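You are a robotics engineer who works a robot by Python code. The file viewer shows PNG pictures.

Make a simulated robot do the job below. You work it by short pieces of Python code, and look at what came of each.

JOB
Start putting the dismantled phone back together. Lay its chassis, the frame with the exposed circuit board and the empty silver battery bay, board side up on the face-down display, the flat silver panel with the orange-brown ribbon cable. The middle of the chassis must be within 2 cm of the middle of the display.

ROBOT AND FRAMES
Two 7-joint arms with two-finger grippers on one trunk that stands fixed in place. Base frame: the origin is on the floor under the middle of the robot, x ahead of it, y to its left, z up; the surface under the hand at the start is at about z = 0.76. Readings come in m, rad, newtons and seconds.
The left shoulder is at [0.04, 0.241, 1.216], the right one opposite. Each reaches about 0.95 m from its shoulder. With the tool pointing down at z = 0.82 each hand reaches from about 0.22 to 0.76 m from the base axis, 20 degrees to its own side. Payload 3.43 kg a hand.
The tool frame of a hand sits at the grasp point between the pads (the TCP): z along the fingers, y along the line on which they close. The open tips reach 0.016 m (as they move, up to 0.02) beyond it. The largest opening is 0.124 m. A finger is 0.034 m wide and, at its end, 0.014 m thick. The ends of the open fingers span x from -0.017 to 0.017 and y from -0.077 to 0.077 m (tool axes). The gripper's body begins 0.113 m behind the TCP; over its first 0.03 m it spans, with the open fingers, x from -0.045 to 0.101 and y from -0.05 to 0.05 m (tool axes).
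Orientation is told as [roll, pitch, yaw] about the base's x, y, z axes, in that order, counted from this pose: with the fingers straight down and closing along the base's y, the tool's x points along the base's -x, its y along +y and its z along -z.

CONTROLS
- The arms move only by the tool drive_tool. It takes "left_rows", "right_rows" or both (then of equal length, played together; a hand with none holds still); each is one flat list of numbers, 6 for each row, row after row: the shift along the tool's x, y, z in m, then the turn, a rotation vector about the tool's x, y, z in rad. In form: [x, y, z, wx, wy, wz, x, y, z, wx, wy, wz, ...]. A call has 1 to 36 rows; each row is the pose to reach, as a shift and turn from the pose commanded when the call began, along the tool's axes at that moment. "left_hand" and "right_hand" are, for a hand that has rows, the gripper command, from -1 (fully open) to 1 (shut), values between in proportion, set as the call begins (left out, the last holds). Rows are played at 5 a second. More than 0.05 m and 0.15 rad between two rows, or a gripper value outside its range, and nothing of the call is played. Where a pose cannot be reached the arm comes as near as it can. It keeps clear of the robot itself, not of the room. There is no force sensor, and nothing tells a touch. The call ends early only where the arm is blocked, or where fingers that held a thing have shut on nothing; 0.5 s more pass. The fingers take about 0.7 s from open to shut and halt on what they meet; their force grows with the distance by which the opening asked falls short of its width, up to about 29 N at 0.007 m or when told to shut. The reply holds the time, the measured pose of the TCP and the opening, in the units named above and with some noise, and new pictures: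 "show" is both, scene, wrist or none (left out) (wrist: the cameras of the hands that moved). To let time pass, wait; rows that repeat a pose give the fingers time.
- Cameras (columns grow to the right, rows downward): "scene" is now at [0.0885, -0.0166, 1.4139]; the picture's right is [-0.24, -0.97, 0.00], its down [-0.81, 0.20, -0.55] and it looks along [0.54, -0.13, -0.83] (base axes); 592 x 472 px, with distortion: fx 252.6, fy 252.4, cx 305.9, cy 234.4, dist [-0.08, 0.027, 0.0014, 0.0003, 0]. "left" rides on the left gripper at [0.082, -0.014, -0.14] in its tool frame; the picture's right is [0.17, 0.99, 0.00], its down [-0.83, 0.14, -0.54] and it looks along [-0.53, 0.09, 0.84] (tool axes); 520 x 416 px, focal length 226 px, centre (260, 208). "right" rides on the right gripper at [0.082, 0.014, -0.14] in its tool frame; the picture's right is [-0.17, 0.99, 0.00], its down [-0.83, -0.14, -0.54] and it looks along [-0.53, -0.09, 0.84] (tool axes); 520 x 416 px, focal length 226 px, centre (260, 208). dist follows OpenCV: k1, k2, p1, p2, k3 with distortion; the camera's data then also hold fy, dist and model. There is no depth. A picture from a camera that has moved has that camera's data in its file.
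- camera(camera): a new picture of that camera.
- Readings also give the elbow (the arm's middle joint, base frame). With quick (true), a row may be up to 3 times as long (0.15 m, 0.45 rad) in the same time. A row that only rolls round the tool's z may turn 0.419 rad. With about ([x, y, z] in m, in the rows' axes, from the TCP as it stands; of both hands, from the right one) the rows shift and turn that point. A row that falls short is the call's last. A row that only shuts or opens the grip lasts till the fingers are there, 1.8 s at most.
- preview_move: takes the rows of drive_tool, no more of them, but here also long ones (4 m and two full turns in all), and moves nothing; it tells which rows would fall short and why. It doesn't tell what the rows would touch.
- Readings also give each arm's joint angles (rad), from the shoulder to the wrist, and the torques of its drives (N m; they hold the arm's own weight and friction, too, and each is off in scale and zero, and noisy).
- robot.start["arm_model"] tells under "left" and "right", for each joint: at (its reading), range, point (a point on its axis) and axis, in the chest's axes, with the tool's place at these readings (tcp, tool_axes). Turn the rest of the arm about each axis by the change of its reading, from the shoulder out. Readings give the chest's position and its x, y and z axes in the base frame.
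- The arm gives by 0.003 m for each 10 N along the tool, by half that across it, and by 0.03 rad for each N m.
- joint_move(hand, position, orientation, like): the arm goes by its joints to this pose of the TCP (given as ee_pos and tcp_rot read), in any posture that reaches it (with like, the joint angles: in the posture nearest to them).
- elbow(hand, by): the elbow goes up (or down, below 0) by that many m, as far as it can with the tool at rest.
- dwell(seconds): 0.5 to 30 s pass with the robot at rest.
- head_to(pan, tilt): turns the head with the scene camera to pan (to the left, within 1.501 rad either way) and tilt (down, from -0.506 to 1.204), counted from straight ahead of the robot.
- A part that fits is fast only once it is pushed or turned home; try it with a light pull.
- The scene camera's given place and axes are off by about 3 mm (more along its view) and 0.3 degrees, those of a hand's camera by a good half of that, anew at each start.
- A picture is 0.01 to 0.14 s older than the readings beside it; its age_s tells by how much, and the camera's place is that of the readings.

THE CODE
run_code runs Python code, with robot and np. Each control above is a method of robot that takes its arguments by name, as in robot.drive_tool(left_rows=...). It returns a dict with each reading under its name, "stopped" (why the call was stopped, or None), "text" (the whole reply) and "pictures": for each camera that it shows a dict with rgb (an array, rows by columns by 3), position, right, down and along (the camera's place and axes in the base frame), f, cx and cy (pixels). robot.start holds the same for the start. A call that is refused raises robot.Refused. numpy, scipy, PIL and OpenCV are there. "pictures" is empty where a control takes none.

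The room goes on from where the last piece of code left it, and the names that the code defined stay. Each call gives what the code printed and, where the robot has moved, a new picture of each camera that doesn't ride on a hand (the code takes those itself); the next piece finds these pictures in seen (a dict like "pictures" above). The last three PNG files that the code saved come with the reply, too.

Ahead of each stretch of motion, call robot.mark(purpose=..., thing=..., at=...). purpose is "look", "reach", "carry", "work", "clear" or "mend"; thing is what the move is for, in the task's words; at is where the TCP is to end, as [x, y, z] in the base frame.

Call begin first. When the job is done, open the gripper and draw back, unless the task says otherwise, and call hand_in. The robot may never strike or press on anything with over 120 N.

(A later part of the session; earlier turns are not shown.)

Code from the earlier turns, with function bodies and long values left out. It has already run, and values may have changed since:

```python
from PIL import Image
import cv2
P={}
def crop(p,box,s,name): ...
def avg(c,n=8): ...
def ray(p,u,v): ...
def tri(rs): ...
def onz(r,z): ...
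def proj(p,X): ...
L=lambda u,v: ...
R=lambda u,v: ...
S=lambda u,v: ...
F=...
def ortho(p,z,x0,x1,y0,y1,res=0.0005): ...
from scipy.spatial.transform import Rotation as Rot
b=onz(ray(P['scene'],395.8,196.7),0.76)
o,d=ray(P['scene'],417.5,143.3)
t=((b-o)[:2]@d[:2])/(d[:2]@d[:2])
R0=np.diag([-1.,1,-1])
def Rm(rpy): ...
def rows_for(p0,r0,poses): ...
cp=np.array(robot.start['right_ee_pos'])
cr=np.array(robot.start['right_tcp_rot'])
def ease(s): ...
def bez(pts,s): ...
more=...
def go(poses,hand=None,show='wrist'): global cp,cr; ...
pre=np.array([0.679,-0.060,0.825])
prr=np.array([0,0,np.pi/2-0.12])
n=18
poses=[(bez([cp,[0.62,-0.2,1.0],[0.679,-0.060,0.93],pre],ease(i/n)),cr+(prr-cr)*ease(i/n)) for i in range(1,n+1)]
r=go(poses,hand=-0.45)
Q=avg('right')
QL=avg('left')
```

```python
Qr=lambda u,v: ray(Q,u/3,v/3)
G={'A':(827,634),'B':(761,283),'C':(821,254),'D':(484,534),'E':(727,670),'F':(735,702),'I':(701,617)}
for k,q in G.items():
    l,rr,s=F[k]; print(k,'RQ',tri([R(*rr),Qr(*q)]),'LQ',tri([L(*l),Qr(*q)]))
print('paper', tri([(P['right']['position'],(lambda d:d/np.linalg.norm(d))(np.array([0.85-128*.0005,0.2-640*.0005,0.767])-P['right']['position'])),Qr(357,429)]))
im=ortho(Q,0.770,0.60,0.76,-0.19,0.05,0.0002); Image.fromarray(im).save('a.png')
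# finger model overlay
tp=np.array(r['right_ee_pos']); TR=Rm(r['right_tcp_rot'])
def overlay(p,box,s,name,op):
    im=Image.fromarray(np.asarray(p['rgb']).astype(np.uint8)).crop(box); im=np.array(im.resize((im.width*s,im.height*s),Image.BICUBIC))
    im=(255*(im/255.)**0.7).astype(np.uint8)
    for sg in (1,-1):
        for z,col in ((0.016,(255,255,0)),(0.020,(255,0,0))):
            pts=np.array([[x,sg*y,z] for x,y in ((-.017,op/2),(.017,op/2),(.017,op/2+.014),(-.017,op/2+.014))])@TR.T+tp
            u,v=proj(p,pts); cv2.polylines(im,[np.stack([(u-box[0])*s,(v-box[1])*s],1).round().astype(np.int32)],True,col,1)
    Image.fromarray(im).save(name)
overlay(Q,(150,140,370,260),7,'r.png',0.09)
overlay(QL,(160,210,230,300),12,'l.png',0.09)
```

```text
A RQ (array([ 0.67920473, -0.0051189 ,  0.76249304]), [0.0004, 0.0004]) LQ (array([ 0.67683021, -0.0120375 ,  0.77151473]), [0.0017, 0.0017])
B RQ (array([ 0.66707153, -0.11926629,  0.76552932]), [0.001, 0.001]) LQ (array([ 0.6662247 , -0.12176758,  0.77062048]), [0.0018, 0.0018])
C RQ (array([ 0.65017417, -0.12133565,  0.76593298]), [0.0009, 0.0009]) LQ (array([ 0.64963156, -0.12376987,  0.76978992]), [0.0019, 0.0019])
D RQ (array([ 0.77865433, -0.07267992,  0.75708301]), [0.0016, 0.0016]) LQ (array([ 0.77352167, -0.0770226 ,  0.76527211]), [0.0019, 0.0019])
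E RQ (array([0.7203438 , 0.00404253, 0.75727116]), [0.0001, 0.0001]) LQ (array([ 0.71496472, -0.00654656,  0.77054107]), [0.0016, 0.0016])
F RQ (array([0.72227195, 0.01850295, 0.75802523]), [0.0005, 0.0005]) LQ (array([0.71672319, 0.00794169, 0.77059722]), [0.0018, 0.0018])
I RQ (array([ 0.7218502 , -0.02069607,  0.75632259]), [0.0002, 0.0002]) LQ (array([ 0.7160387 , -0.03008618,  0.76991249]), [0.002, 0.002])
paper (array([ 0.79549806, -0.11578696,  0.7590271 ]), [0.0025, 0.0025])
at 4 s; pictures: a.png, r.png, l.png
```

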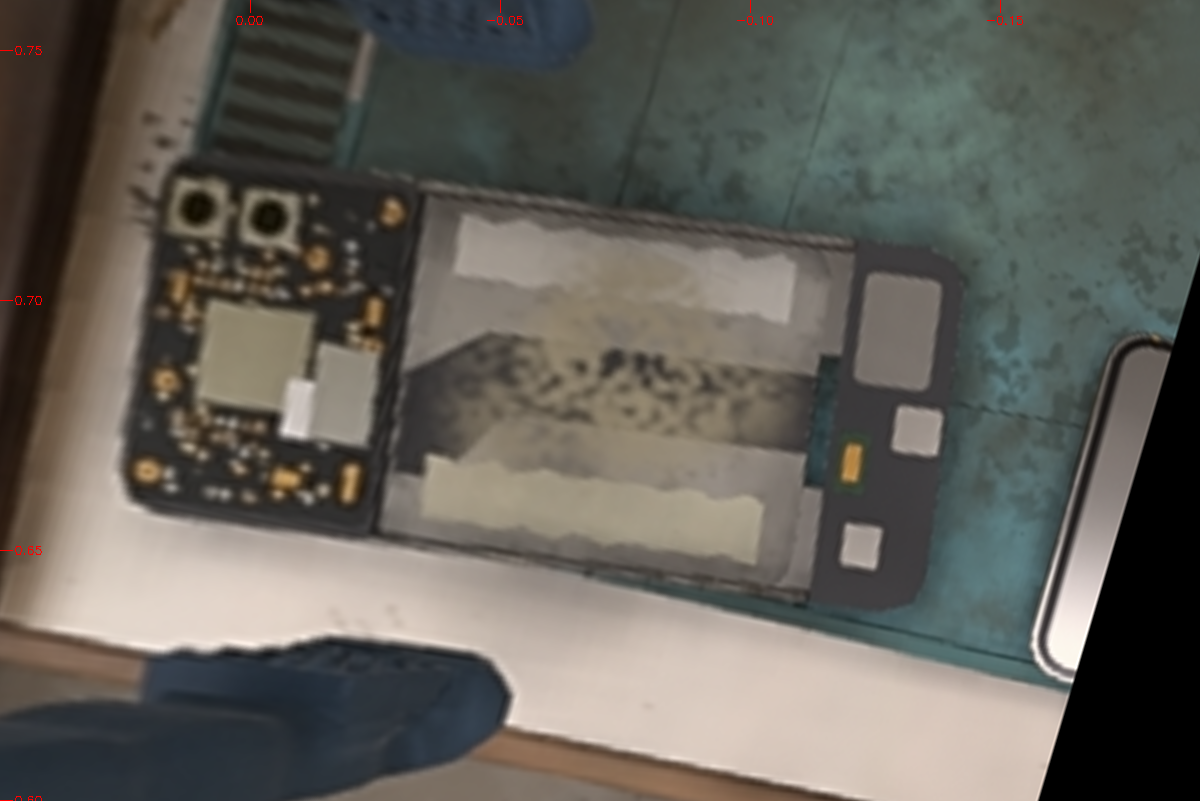

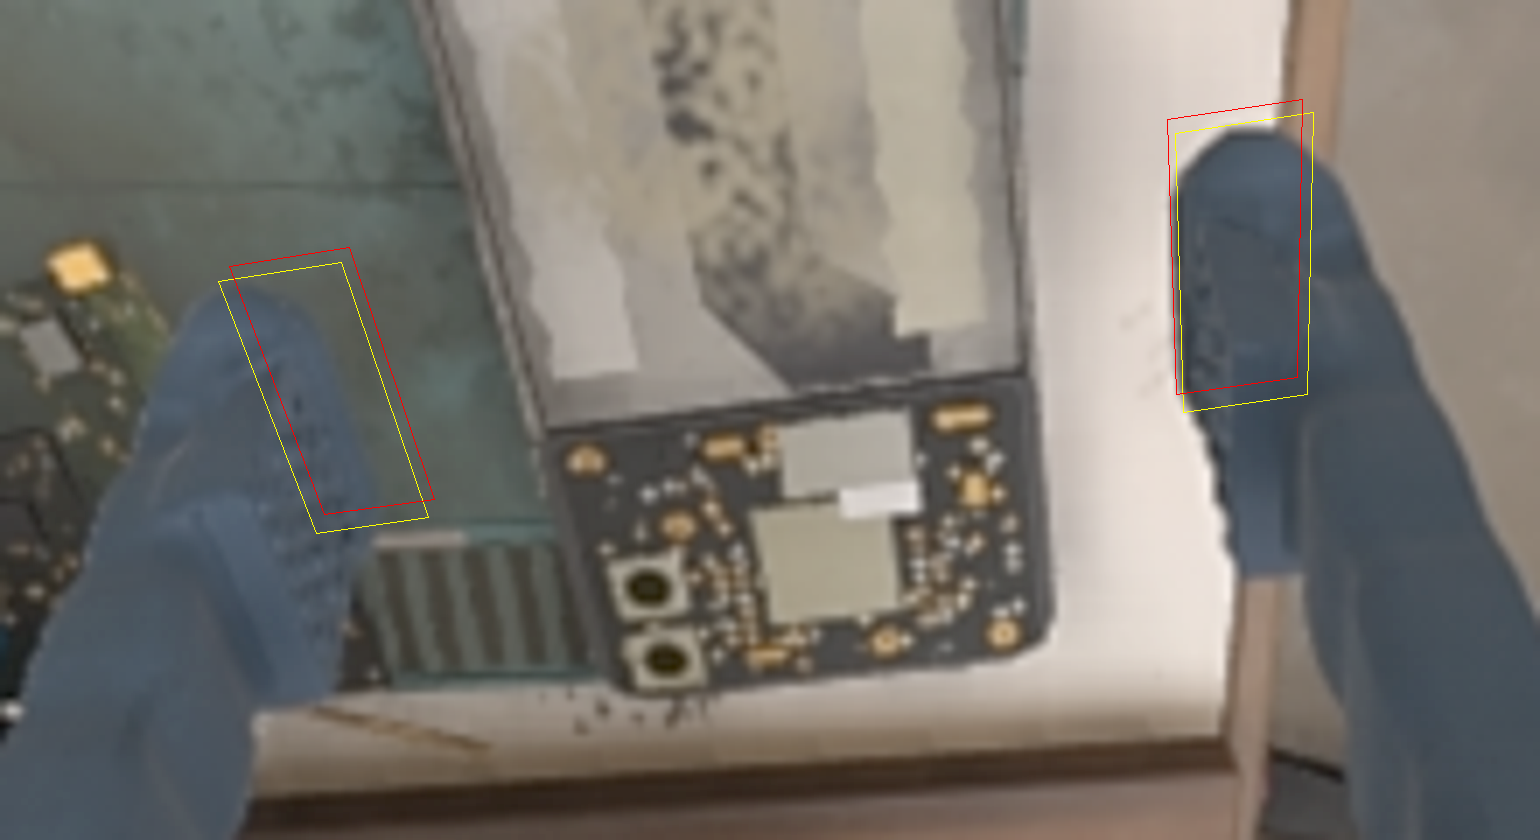

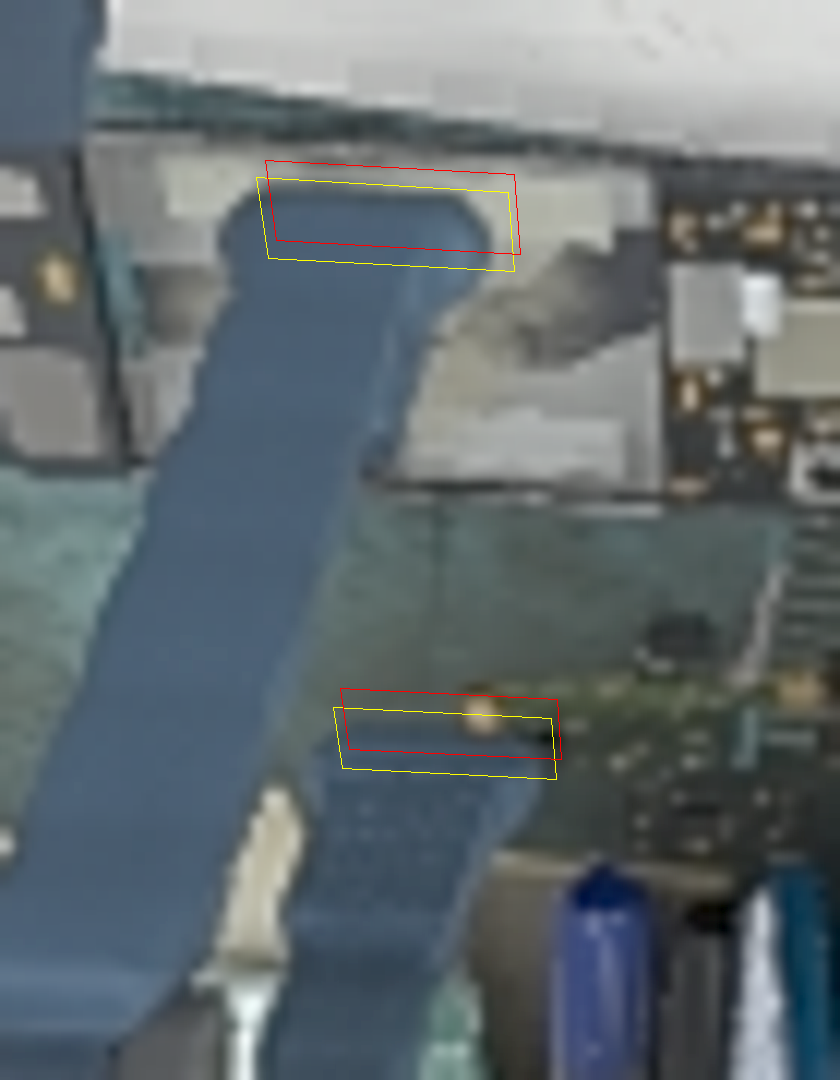

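```python
from scipy.optimize import least_squares
views={'L':(P['left'],0),'R':(P['right'],1),'Q':(Q,1),'S':(P['scene'],2)}
obs=[]
for k,(l,rr,s) in F.items():
    if k in 'JK': continue
    obs+= [(k,'L',(140+l[0]/10,200+l[1]/10),.3),(k,'R',(270+rr[0]/6,70+rr[1]/6),.3)]
    if s and k!='F': obs.append((k,'S',(245+s[0]/10,175+s[1]/10),.4))
    if k in G: obs.append((k,'Q',(G[k][0]/3,G[k][1]/3),.3))
obs+=[('G','R',(270+477/6,70+428/6),.3),('G','S',(245+78.1,175+21.5),.4),('G','L',(100+65/6,170+331/6),.3)]
# mat patches by correlation
def patch(p,X,h,res=.0005): 
    g=cv2.cvtColor(ortho_raw(p,X[2],X[0]-h,X[0]+h,X[1]-h,X[1]+h,res),cv2.COLOR_RGB2GRAY)
    return cv2.GaussianBlur(g,(0,0),2)-cv2.GaussianBlur(g,(0,0),12)
def ortho_raw(p,z,x0,x1,y0,y1,res):
    xs=x1-res*np.arange(round((x1-x0)/res)+1); ys=y1-res*np.arange(round((y1-y0)/res)+1)
    X=np.stack(np.broadcast_arrays(xs[:,None],ys[None,:],z),-1); u,v=proj(p,X)
    return cv2.remap(np.asarray(p['rgb']).astype(np.float32),(u-.5).astype(np.float32),(v-.5).astype(np.float32),cv2.INTER_CUBIC)
def match(pa,pb,X,h=.016,m=.008):
    c=cv2.matchTemplate(patch(pb,X,h+m),patch(pa,X,h),cv2.TM_CCOEFF_NORMED); i,j=np.unravel_index(c.argmax(),c.shape)
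    return X+np.array([m-i*.0005,m-j*.0005,0]),c.max()
for k,X in {'m1':[.745,-.09,.763],'m2':[.745,-.13,.763],'m3':[.745,-.16,.763],'m4':[.742,-.012,.763],'pap':[.79,-.12,.763],'dk':[.63,-.025,.76]}.items():
    X=np.array(X); obs.append((k,'Q',proj(Q,X),.3))
    for v in 'LR':
        Y,c=match(Q,views[v][0],X,h=.01 if k=='dk' else .016); print(k,v,(Y-X).round(4),round(float(c),2))
        if c>.6: obs.append((k,v,proj(views[v][0],Y),.4))
def adj(p,e,e2=None):
    B=np.stack([p['right'],p['down'],p['along']],1); q=dict(p)
    q['position']=p['position']+B@e[:3]; B=B@Rot.from_rotvec(e[3:]).as_matrix()
    q['right'],q['down'],q['along']=B.T; return q
def solve(obs,views):
    names=sorted({o[0] for o in obs if sum(x[0]==o[0] for x in obs)>1}); vn=list(views)
    ob=[o for o in obs if o[0] in names]
    X0=np.array([onz(ray(views[o[1]][0],*o[2]),.767) for o in [next(o for o in ob if o[0]==n) for n in names]])
    sm=np.array([[.0012]*3+[.003]*3]*2+[[.003,.003,.005]+[.005]*3]); sv=np.array([.0004]*3+[.001]*3)
    nv=len(vn)*6
    def res(x):
        E=x[:18].reshape(3,6)*sm; V=x[18:18+nv].reshape(-1,6)*sv; X=X0+x[18+nv:].reshape(-1,3)*.001
        cams={v:adj(views[v][0],E[views[v][1]]+V[i]) for i,v in enumerate(vn)}
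        return np.concatenate([x[:18+nv]]+[(np.array(proj(cams[v],X[names.index(k)]))-uv)/s for k,v,uv,s in ob])
    so=least_squares(res,np.zeros(18+nv+X0.size)); C=np.sqrt(np.diag(np.linalg.inv(so.jac.T@so.jac)))
    X=X0+so.x[18+nv:].reshape(-1,3)*.001
    print('cost',so.cost,len(so.fun)-len(so.x)); print(so.x[:18].reshape(3,6).round(1))
    for n,x,c in zip(names,X,C[18+nv:].reshape(-1,3)): print(n,x.round(4),c.round(1))
    return so.x[:18].reshape(3,6)*sm,dict(zip(names,X))
E,XX=solve(obs,views)
Image.fromarray(ortho(adj(Q,E[1]),XX['I'][2],0.60,0.76,-0.19,0.05,0.0002)).save('a.png')
overlay(adj(Q,E[1]),(150,140,370,260),7,'r.png',0.09)
overlay(adj(QL,E[0]),(160,210,230,300),12,'l.png',0.09)
```

```text
m1 L [-0.003  -0.0025  0.    ] 0.85
m1 R [-0.004  -0.0015  0.    ] 0.89
m2 L [-0.0025 -0.0025  0.    ] 0.89
m2 R [-0.004 -0.001  0.   ] 0.92
m3 L [-0.003  -0.0025  0.    ] 0.51
m3 R [-0.004  -0.0005  0.    ] 0.92
m4 L [ 0.0035 -0.006   0.    ] 0.67
m4 R [ 0.0025 -0.004   0.    ] 0.82
pap L [-0.0035 -0.003   0.    ] 0.96
pap R [-0.0055 -0.0005  0.    ] 0.97
dk L [0.0035 0.0035 0.    ] 0.29
dk R [0.004 0.005 0.   ] 0.3
cost 51.72574270102285 50
[[ 0.5  0.7  0.8 -0.6  0.6 -0.1]
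 [ 1.3  0.  -0.  -0.5  0.9  0.4]
 [ 0.5 -0.2 -1.   0.6  0.4  0.2]]
A [ 0.6758 -0.011   0.7735] [1.  0.9 1.6]
B [ 0.665  -0.1198  0.7734] [0.9 0.7 1.6]
C [ 0.6487 -0.1217  0.7729] [0.8 0.7 1.6]
D [ 0.7722 -0.0754  0.7669] [1.4 0.9 1.8]
E [ 0.7135 -0.0052  0.7725] [1.1 0.9 1.7]
F [0.7156 0.0091 0.7724] [1.1 1.  1.7]
G [ 0.6434 -0.2158  0.7704] [1.  0.7 1.8]
H [ 0.769  -0.0166  0.7671] [1.5 1.  1.8]
I [ 0.7149 -0.0287  0.7716] [1.1 0.9 1.7]
m1 [ 0.7416 -0.0898  0.7658] [1.2 0.8 1.9]
m2 [ 0.7414 -0.1293  0.7661] [1.2 0.8 1.9]
m3 [ 0.7414 -0.1588  0.766 ] [1.3 0.8 2.1]
m4 [ 0.7381 -0.0162  0.77  ] [1.3 1.  1.8]
pap [ 0.7849 -0.1195  0.767 ] [1.5 0.9 2. ]
at 4 s; pictures: a.png, r.png, l.png
```

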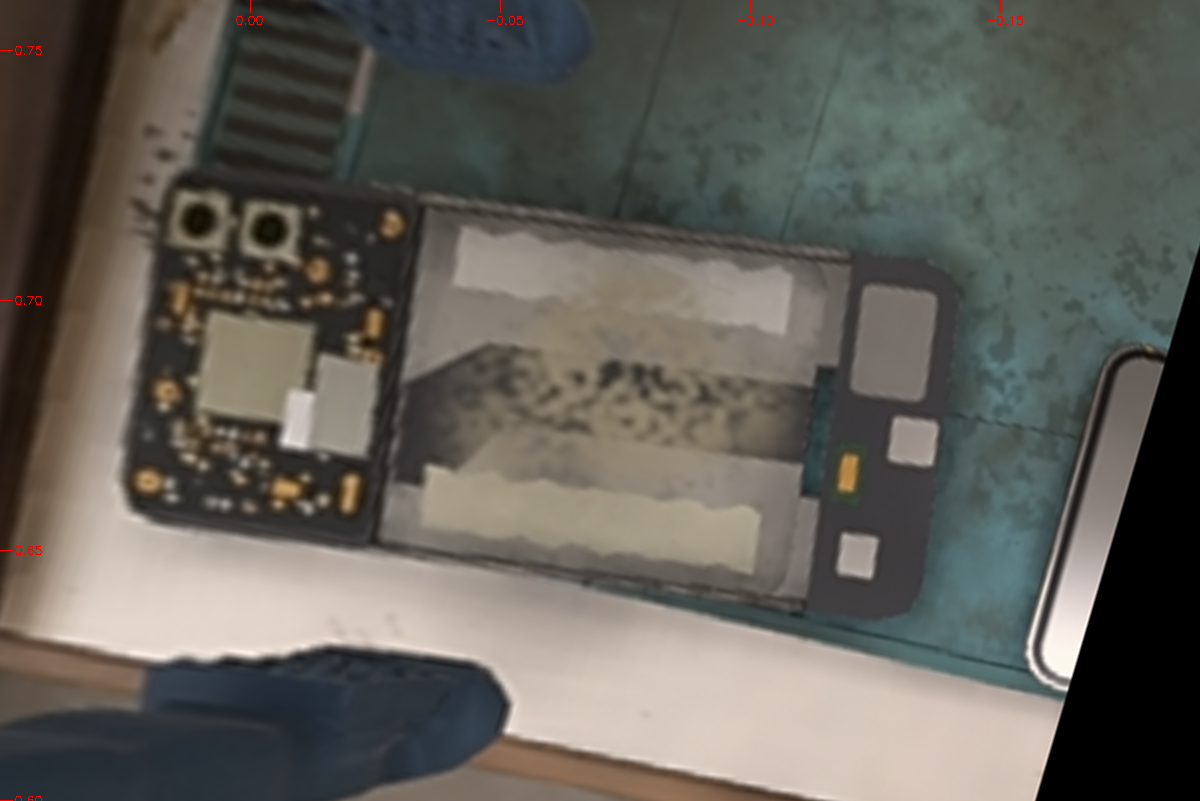

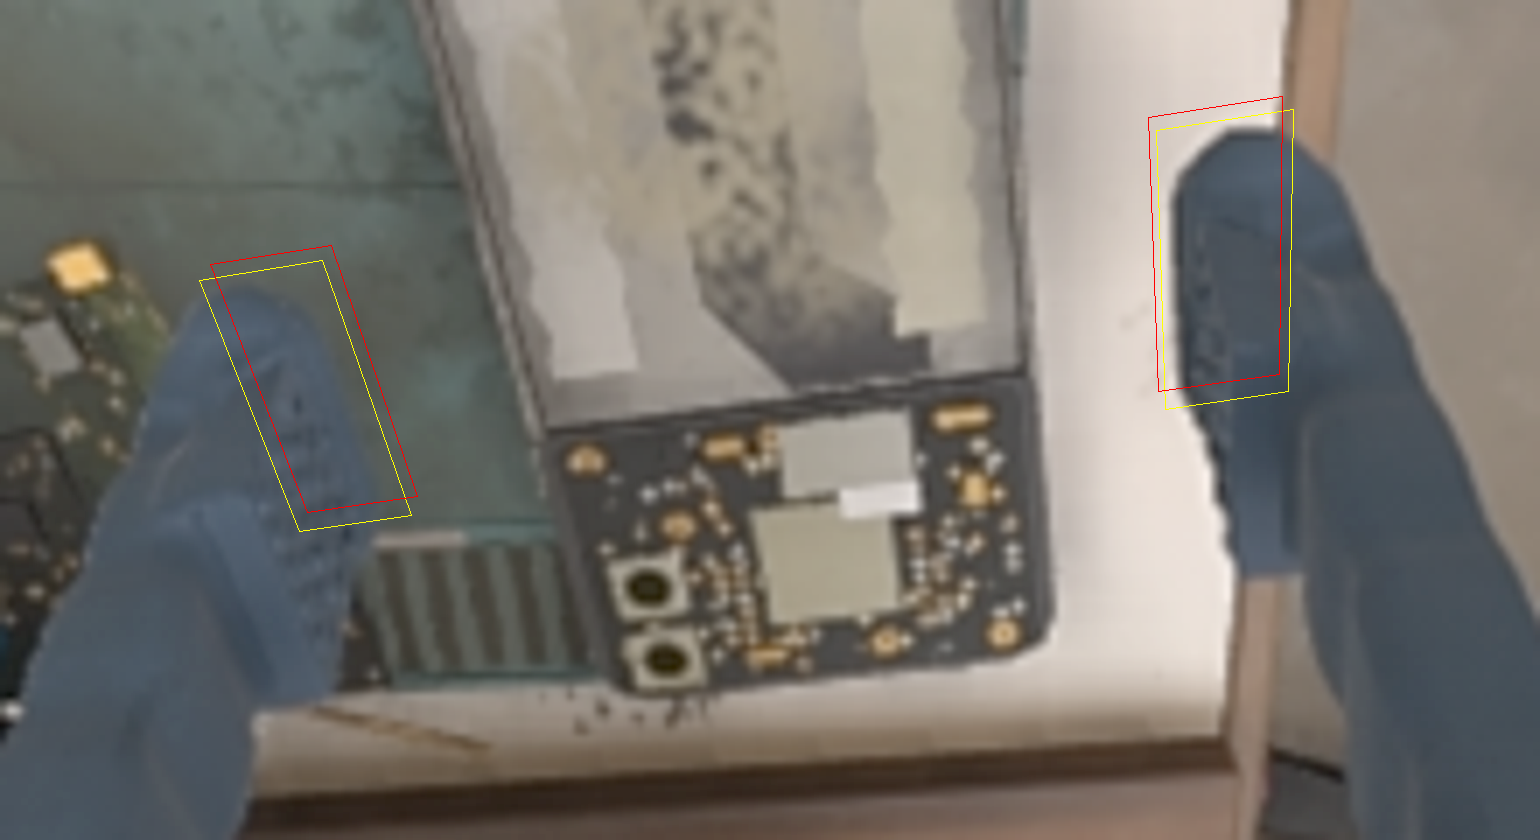

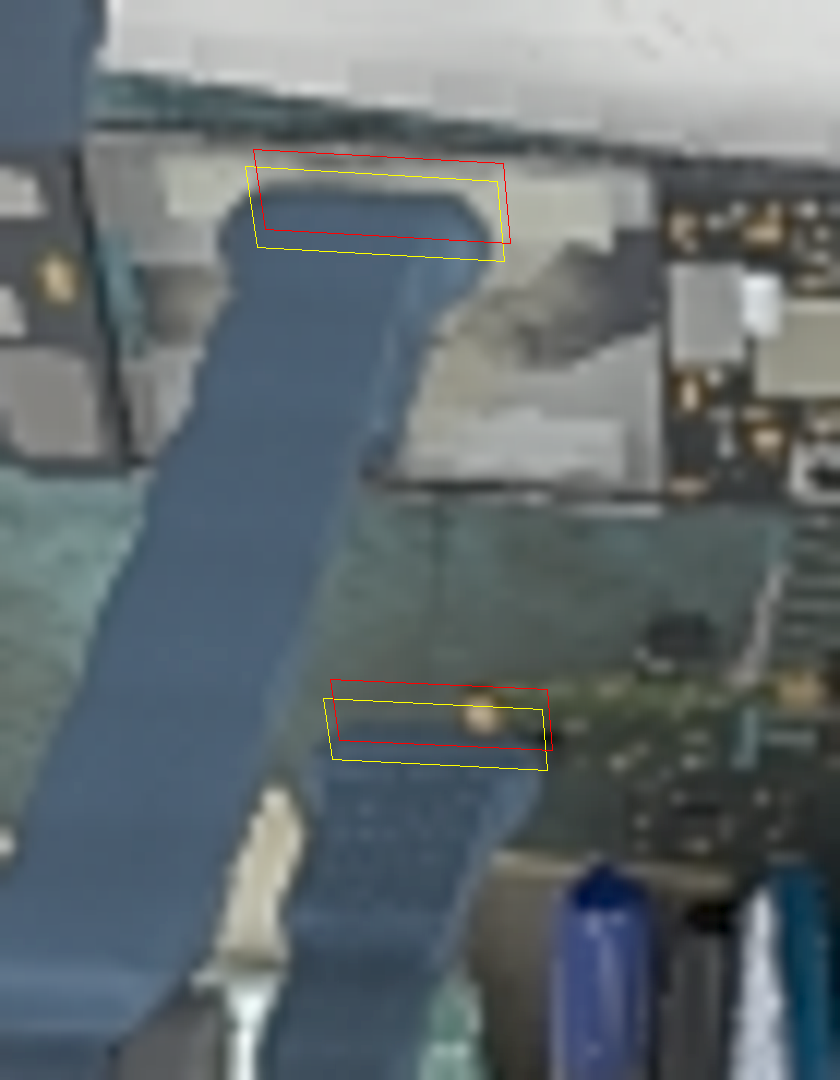

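```python
obs=[o for o in obs if o[0] not in ('m4','dk')]
E,XX=solve(obs,views)
def state(n=10):
    rs=[robot.camera(camera='right') for _ in range(n)]
    if 'right_ee_pos' not in rs[0]: print(rs[0].keys()); return None
    s={k:np.mean([x[k] for x in rs],0) for k in ['right_ee_pos','right_tcp_rot','right_opening','right_joint torques']}
    print({k:np.round(v,4) for k,v in s.items()}); return s
s0=state()
off=(s0['right_ee_pos'] if s0 else tp)-cp; offr=(s0['right_tcp_rot'] if s0 else np.array(r['right_tcp_rot']))-cr
print(off,offr)
zm=np.mean([XX[k][2] for k in ('m1','m2','m3')]); print('mat',zm)
g=np.array([0.6797,-0.058,max(zm+0.0195,0.7835)])-off; gr=np.array([0,0,np.pi/2-0.135])-offr
robot.mark(purpose='reach',thing='phone chassis',at=[float(x) for x in g+off])
n=6
r=go([(cp+(g-cp)*ease(i/n),cr+(gr-cr)*ease(i/n)) for i in range(1,n+1)])
s1=state()
Q2=avg('right'); crop(Q2,(130,0,390,260),5,'r.png')
QL2=avg('left'); crop(QL2,(140,190,270,290),9,'l.png')
```

```text
cost 8.402905911287602 47
[[ 0.4  0.7  0.6 -0.6  0.7 -0. ]
 [ 1.4  0.   0.2 -0.3  0.8  0.5]
 [ 0.5 -0.2 -1.   0.6  0.4  0.2]]
A [ 0.6758 -0.0111  0.7732] [1.  0.9 1.6]
B [ 0.665  -0.1198  0.7732] [0.9 0.7 1.6]
C [ 0.6486 -0.1217  0.7728] [0.8 0.7 1.6]
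D [ 0.7723 -0.0754  0.7664] [1.4 0.9 1.8]
E [ 0.7135 -0.0053  0.7722] [1.1 0.9 1.7]
F [0.7156 0.0091 0.7721] [1.1 1.  1.7]
G [ 0.6435 -0.2159  0.77  ] [1.  0.7 1.8]
H [ 0.7695 -0.0166  0.7664] [1.5 1.  1.8]
I [ 0.7149 -0.0287  0.7713] [1.1 0.9 1.7]
m1 [ 0.7416 -0.0898  0.7654] [1.3 0.8 1.9]
m2 [ 0.7414 -0.1293  0.7657] [1.2 0.8 1.9]
m3 [ 0.7414 -0.1588  0.7654] [1.3 0.8 2.1]
pap [ 0.785  -0.1195  0.7665] [1.5 0.9 2. ]
dict_keys(['stopped', 'text', 'taken', 'pictures'])
[ 0.0011  0.0009 -0.0007] [ 0.001       0.002      -0.00479633]
mat 0.765487897818628
None {'clock': 5.9, 'right_ee_pos': [0.6794, -0.0591, 0.7853], 'right_tcp_rot': [-0.005, 0.002, 1.438], 'right_opening': 0.09, 'right_joint angles': [1.126, -0.051, -0.946, 0.567, 1.367, -1.808, -0.372], 'right_joint torques': [26.87, -3.23, 4.44, 5.16, -0.16, -0.2, 0.14], 'right_elbow': [0.3759, -0.1968, 1.0771], "right joints allow a turn about the tool's z of": [3.316, -2.618]}
dict_keys(['stopped', 'text', 'taken', 'pictures'])
at 6 s; pictures: scene, r.png, l.png
```

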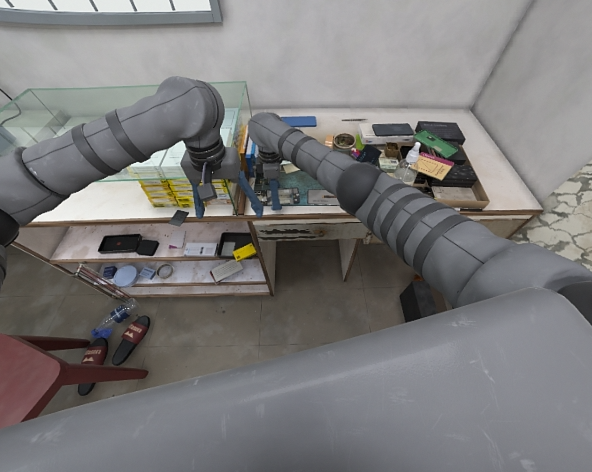

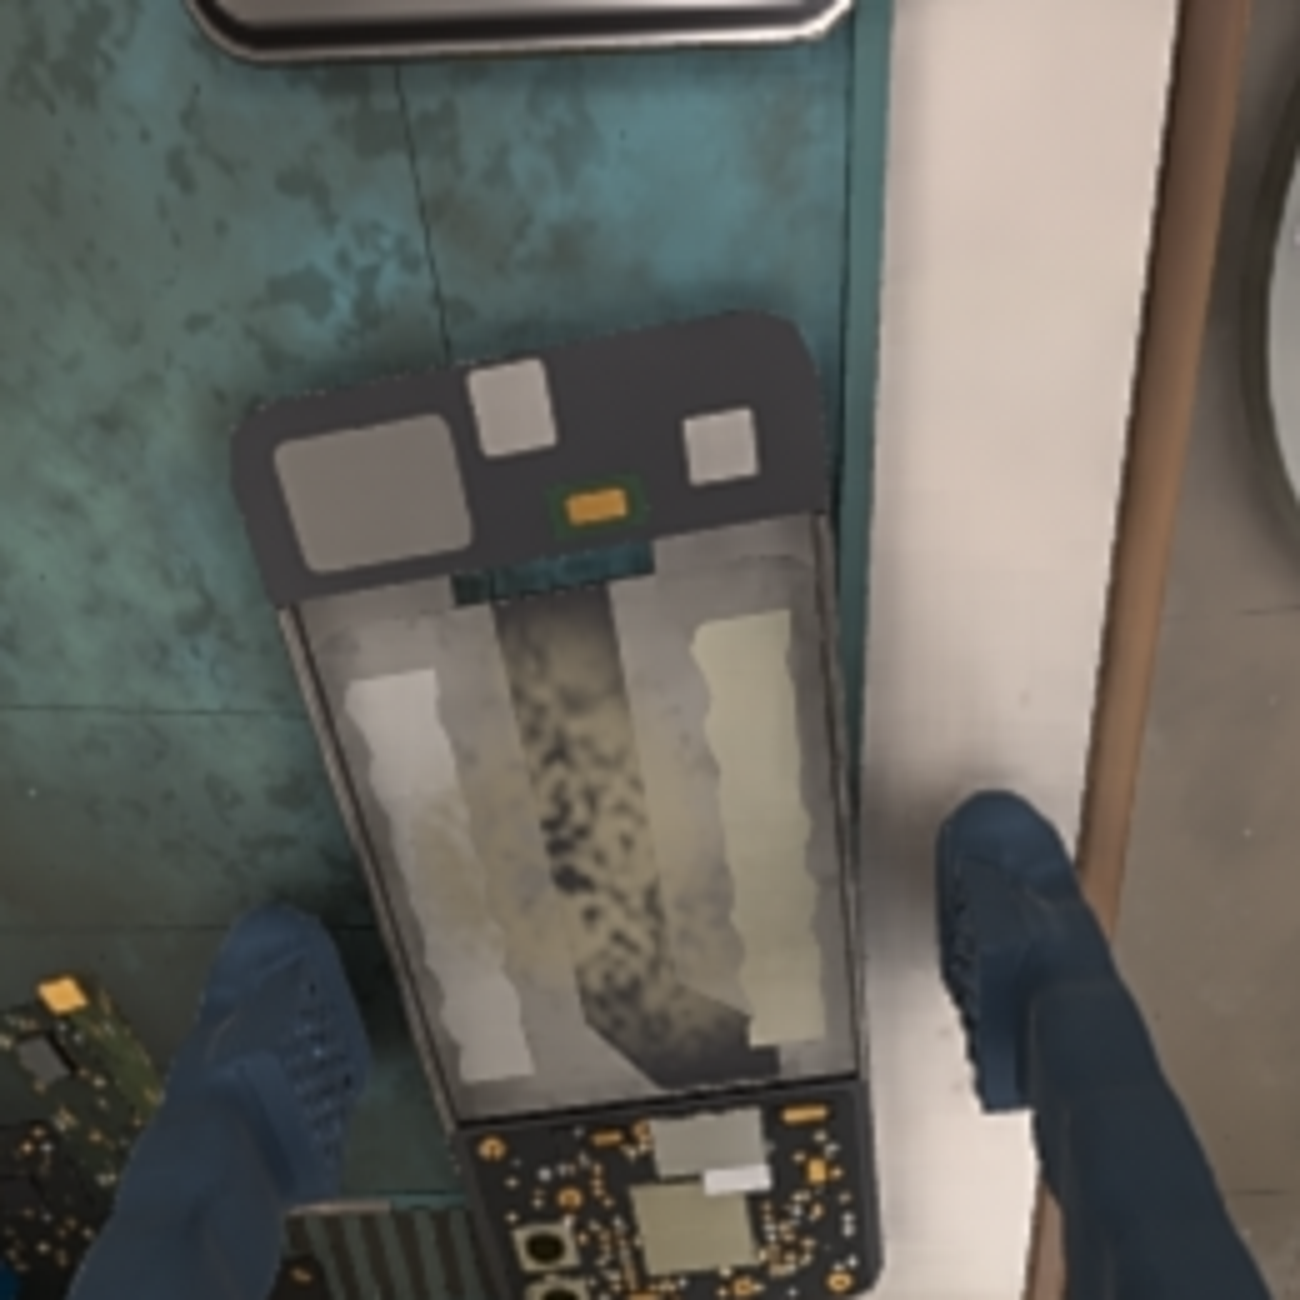

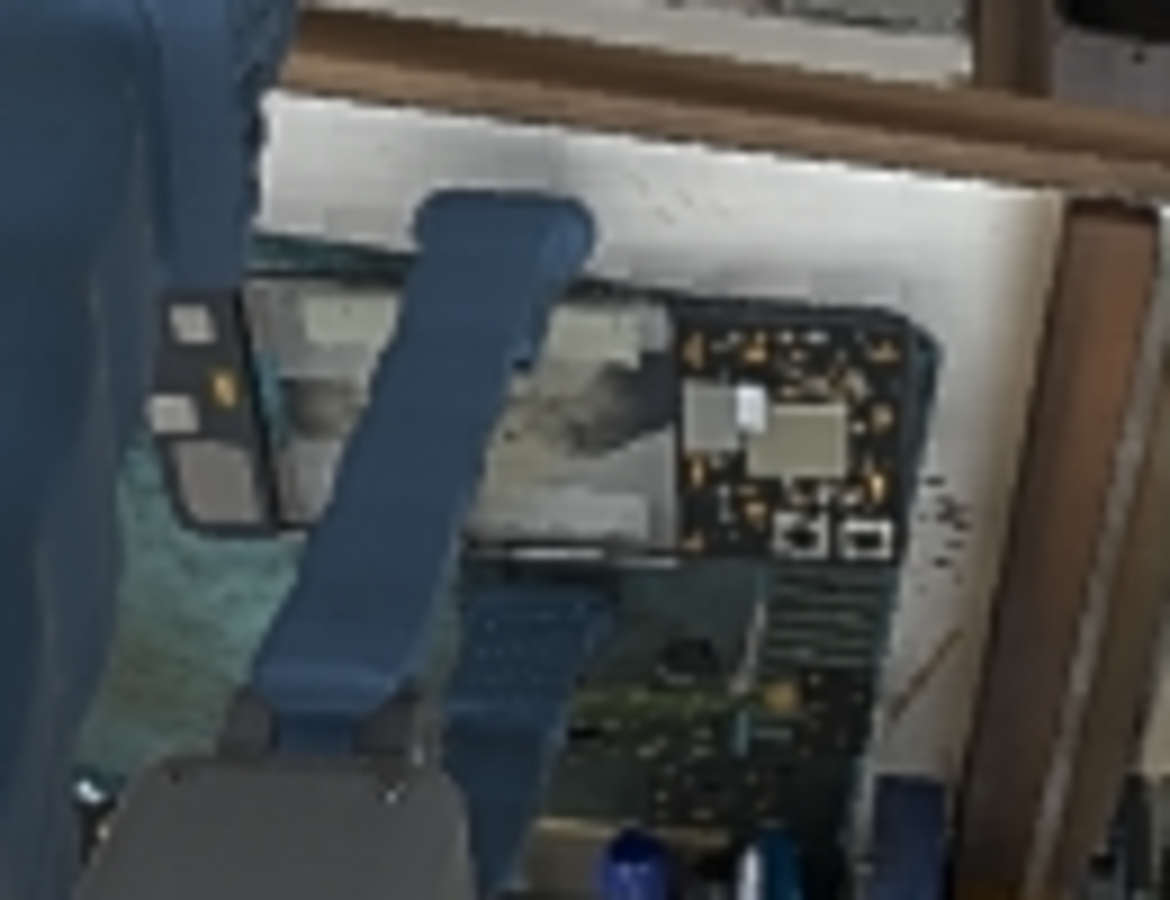

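```python
views['Q2']=(Q2,1)
for k,q in {'A':(737,1181),'B':(596,507),'C':(721,446),'D':(64,993),'E':(545,1248),'I':(491,1148)}.items():
    obs.append((k,'Q2',(130+q[0]/5,q[1]/5),.2))
for k,X in {'m2':[.745,-.13,.763],'m3':[.745,-.16,.763],'pap':[.79,-.12,.763]}.items():
    Y,c=match(Q,Q2,np.array(X)); print(k,Y,c)
    if c>.8: obs.append((k,'Q2',proj(Q2,Y),.3))
E,XX=solve(obs,views)
print(Q2['position'],Q['position'],cp)
overlay(adj(Q2,E[1]),(150,140,370,260),7,'r0.png',0.09) if False else None
crop(Q2,(150,140,370,260),7,'r.png')
```

```text
m2 [ 0.743  -0.1305  0.763 ] 0.94480467
m3 [ 0.743  -0.1605  0.763 ] 0.94767535
pap [ 0.788  -0.1205  0.763 ] 0.98715764
cost 14.687028417612401 65
[[ 0.6  0.5  0.7 -0.4  0.9  0.1]
 [ 1.   0.3  0.2  0.1  0.6  0.4]
 [ 0.5 -0.1 -1.1  0.5  0.4  0.3]]
A [ 0.676  -0.0109  0.7722] [0.9 0.8 1.5]
B [ 0.6653 -0.1198  0.7719] [0.8 0.6 1.5]
C [ 0.6488 -0.1217  0.7715] [0.7 0.6 1.5]
D [ 0.7729 -0.0754  0.7648] [1.3 0.8 1.7]
E [ 0.7138 -0.005   0.7712] [1.  0.9 1.5]
F [0.716  0.0093 0.7708] [1.1 1.  1.6]
G [ 0.6437 -0.2162  0.7686] [0.9 0.7 1.6]
H [ 0.77   -0.0165  0.7651] [1.4 1.  1.7]
I [ 0.7153 -0.0285  0.77  ] [1.  0.9 1.5]
m1 [ 0.7421 -0.0898  0.764 ] [1.1 0.8 1.8]
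m2 [ 0.7419 -0.1295  0.764 ] [1.1 0.7 1.7]
m3 [ 0.7418 -0.1593  0.7643] [1.2 0.7 1.8]
pap [ 0.7858 -0.1196  0.765 ] [1.4 0.8 1.8]
[ 0.6531 -0.1376  0.9249] [ 0.657 -0.139  0.966] [ 0.6786    -0.0589     0.7856879]
at 6 s; pictures: r.png
```

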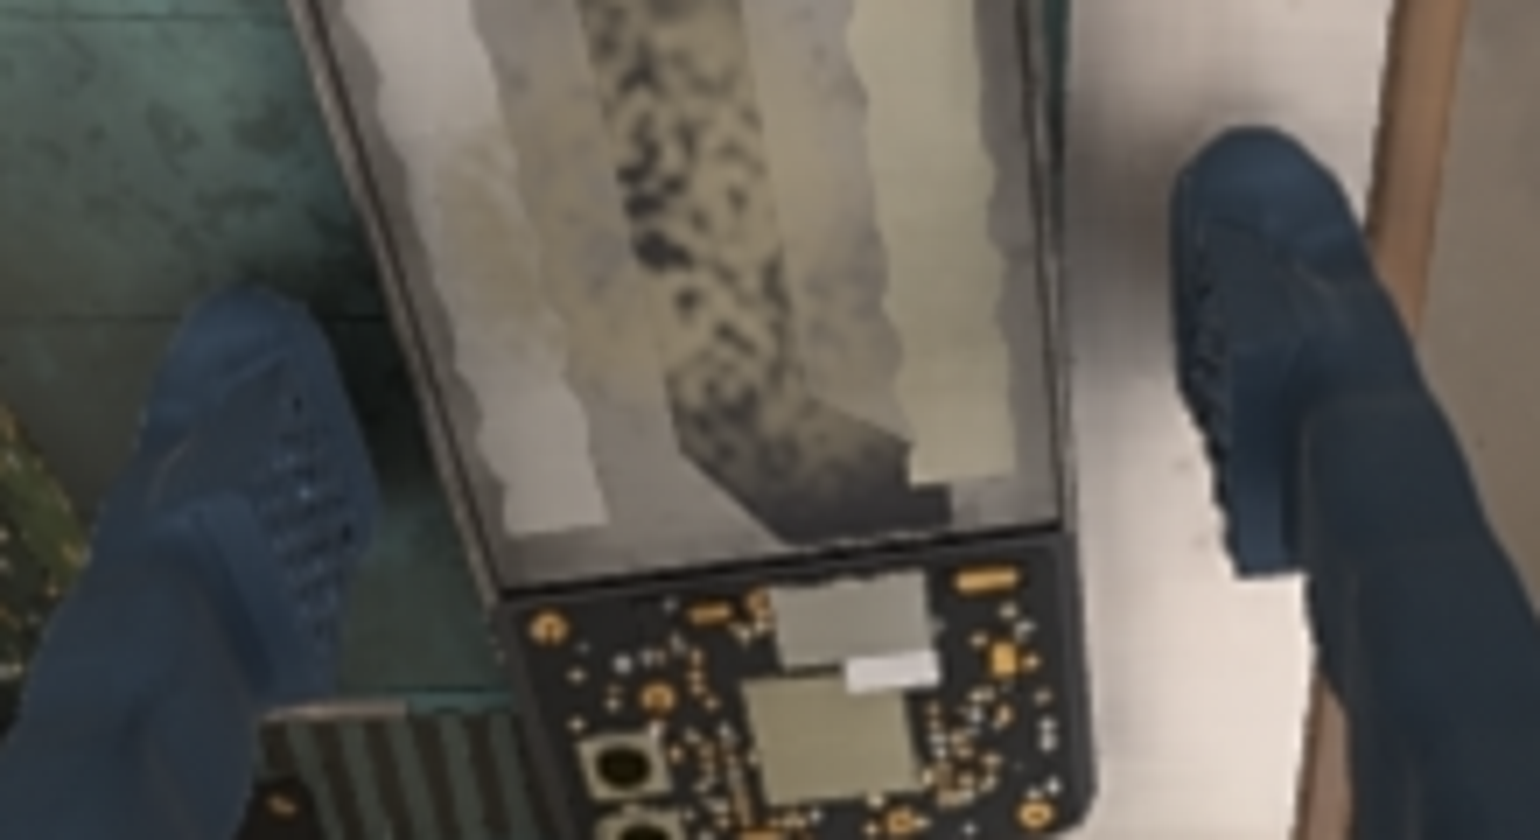

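```python
robot.mark(purpose='reach',thing='phone chassis',at=[0.6795,-0.0585,0.7832])
r=go([(cp+[0.0003,0,-0.002],cr)],hand=-0.3,show='none')
r=go([(cp,cr)],hand=0.02)
Q3=avg('right'); crop(Q3,(130,20,390,280),5,'r.png')
QL3=avg('left'); crop(QL3,(140,190,270,290),9,'l.png')
```

```text
None {'clock': 6.5, 'right_ee_pos': [0.6779, -0.06, 0.7848], 'right_tcp_rot': [-0.005, 0.002, 1.438], 'right_opening': 0.0809, 'right_joint angles': [1.126, -0.052, -0.946, 0.564, 1.365, -1.805, -0.375], 'right_joint torques': [26.98, -4.06, 4.78, 4.94, -0.06, -0.15, 0.15], 'right_elbow': [0.3759, -0.1968, 1.0771], "right joints allow a turn about the tool's z of": [3.316, -2.618]}
None {'clock': 7.6, 'right_ee_pos': [0.6799, -0.0584, 0.7896], 'right_tcp_rot': [0.0, -0.003, 1.439], 'right_opening': 0.059, 'right_joint angles': [1.138, -0.059, -0.939, 0.546, 1.374, -1.81, -0.384], 'right_joint torques': [22.09, -2.37, 3.28, 2.85, -0.66, 0.23, 0.09], 'right_elbow': [0.3799, -0.1935, 1.0784], "right joints allow a turn about the tool's z of": [3.316, -2.618]}
at 8 s; pictures: scene, r.png, l.png
```

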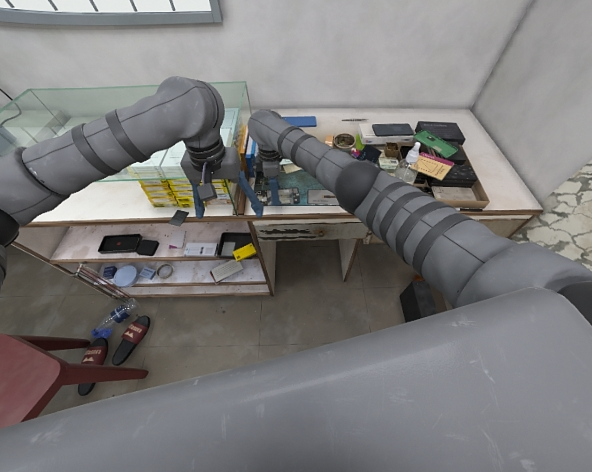

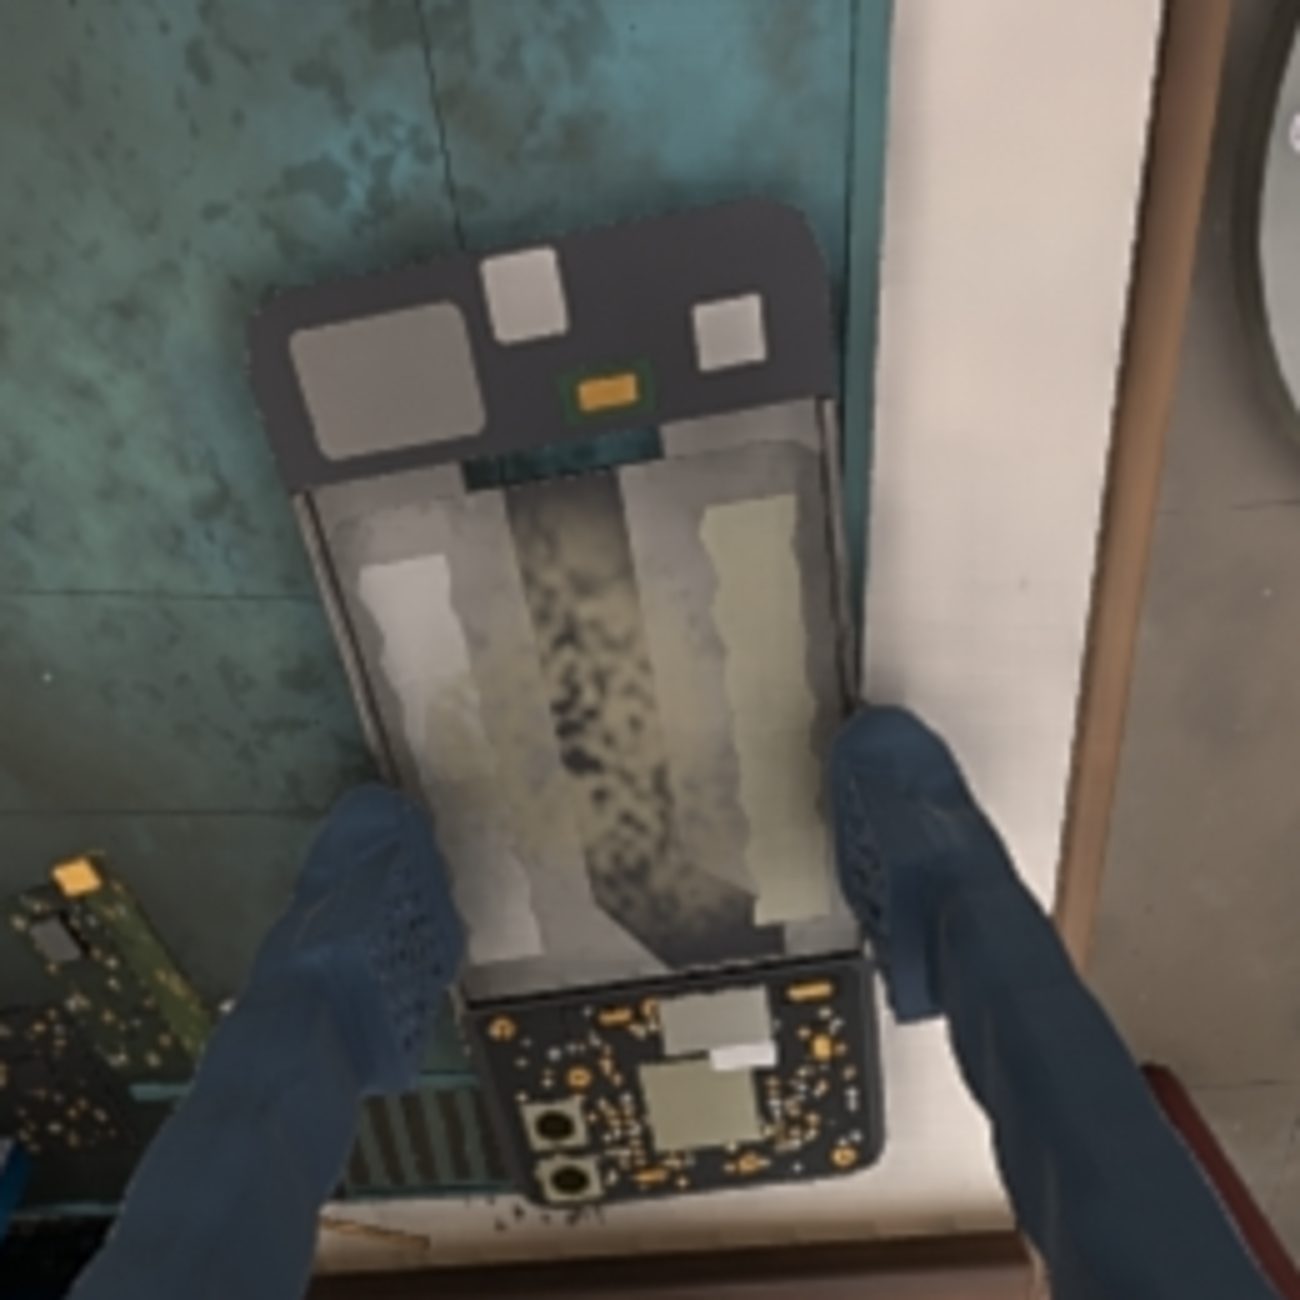

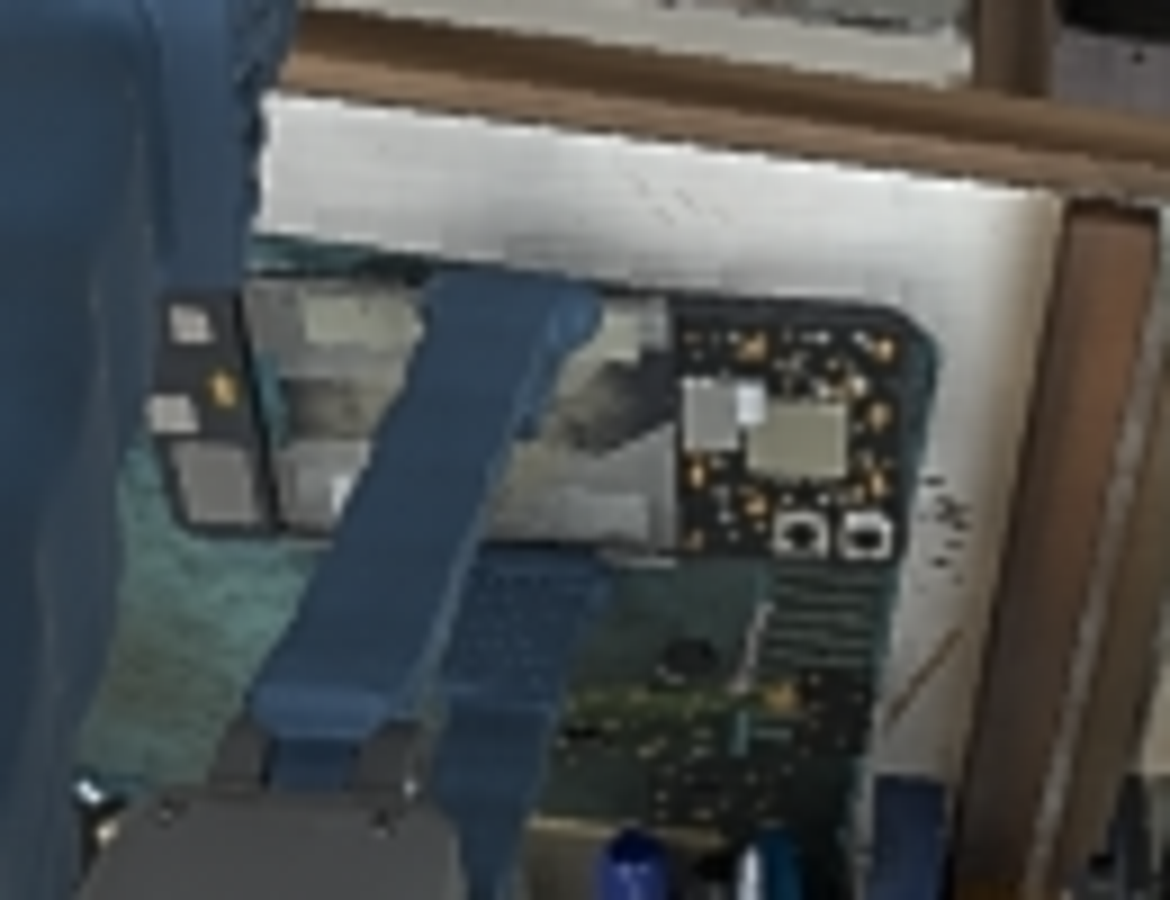

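```python
M=robot.start['arm_model']['right']
def fk(q):
    T=np.eye(4)
    for a,p,ax,qq in zip(M['at'],M['point'],M['axis'],q):
        ax=np.array(ax)/np.linalg.norm(ax); Rr=Rot.from_rotvec(ax*(qq-a)).as_matrix(); A=np.eye(4); A[:3,:3]=Rr; A[:3,3]=p-Rr@p; T=T@A
    return T[:3,:3]@M['tcp']+T[:3,3]+[0,0,1.216]
for q in ([1.154,-0.021,-0.925,0.66,1.443,-1.943,-0.286],[1.126,-0.051,-0.946,0.567,1.367,-1.808,-0.372],[1.126,-0.052,-0.946,0.564,1.365,-1.805,-0.375],[1.138,-0.059,-0.939,0.546,1.374,-1.81,-0.384]): print(fk(q))
print(Q3['position'],r['text'])
def toolcam(p):
    q=dict(p); rt=np.array([-0.1675,0.9859,0]); al=np.array([-0.532,-0.0904,0.842]); al/=np.linalg.norm(al)
    q.update(position=np.array([0.082,0.014,-0.14]),right=rt,along=al,down=np.cross(al,rt)); return adj(q,E[1])
def side(p,x,y0=-.075,y1=.075,z0=-.04,z1=.035,res=.0001):
    p=toolcam(p); ys=np.arange(y0,y1,res); zs=np.arange(z0,z1,res)
    X=np.stack(np.broadcast_arrays(x,ys[None,:],zs[:,None]),-1); u,v=proj(p,X)
    im=cv2.remap(np.asarray(p['rgb']).astype(np.float32),(u-.5).astype(np.float32),(v-.5).astype(np.float32),cv2.INTER_CUBIC)
    im=np.clip(im*2.2,0,255).astype(np.uint8)
    for z in np.arange(-.03,.031,.01):
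        for y in np.arange(-.07,.071,.01): cv2.circle(im,(int(round((y-y0)/res)),int(round((z-z0)/res))),2,(255,0,0) if abs(z)>1e-6 else (255,255,0),-1)
    return im
Image.fromarray(side(Q2,.016)).save('a.png'); Image.fromarray(side(Q3,.016)).save('b.png')
crop(P['scene'],(185,165,275,225),14,'s.png')
```

```text
[ 0.68061704 -0.05985861  0.82594721]
[ 0.67921151 -0.05926187  0.78603737]
[ 0.67937892 -0.05935178  0.78543328]
[ 0.68088373 -0.05806531  0.790442  ]
[ 0.6552 -0.1376  0.928 ] clock: 7.6
left_ee_pos: [0.4856, 0.0659, 0.9653]
left_tcp_rot: [-0.001, -0.003, -0.218]
left_opening: 0.1239
left_joint angles: [1.401, 0.468, -1.379, 1.817, 2.185, -2.129, 1.841]
left_joint torques: [24.6, 1.5, 12.51, 1.99, -0.11, 0.35, 0.13]
left_elbow: [0.3787, 0.3798, 1.1648]
right_ee_pos: [0.6799, -0.0584, 0.7896]
right_tcp_rot: [0.0, -0.003, 1.439]
right_opening: 0.059
right_joint angles: [1.138, -0.059, -0.939, 0.546, 1.374, -1.81, -0.384]
right_joint torques: [22.09, -2.37, 3.28, 2.85, -0.66, 0.23, 0.09]
right_elbow: [0.3799, -0.1935, 1.0784]
right joints allow a turn about the tool's z of: [3.316, -2.618]
chest position: [-0.002, 0.0009, 1.2153]
chest axes: [[1.0, 0.0, 0.0005], [0.0, 1.0, -0.0001], [-0.0005, 0.0001, 1.0]]
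head pan, tilt: [-0.237, 0.986]
at 8 s; pictures: a.png, b.png, s.png
```

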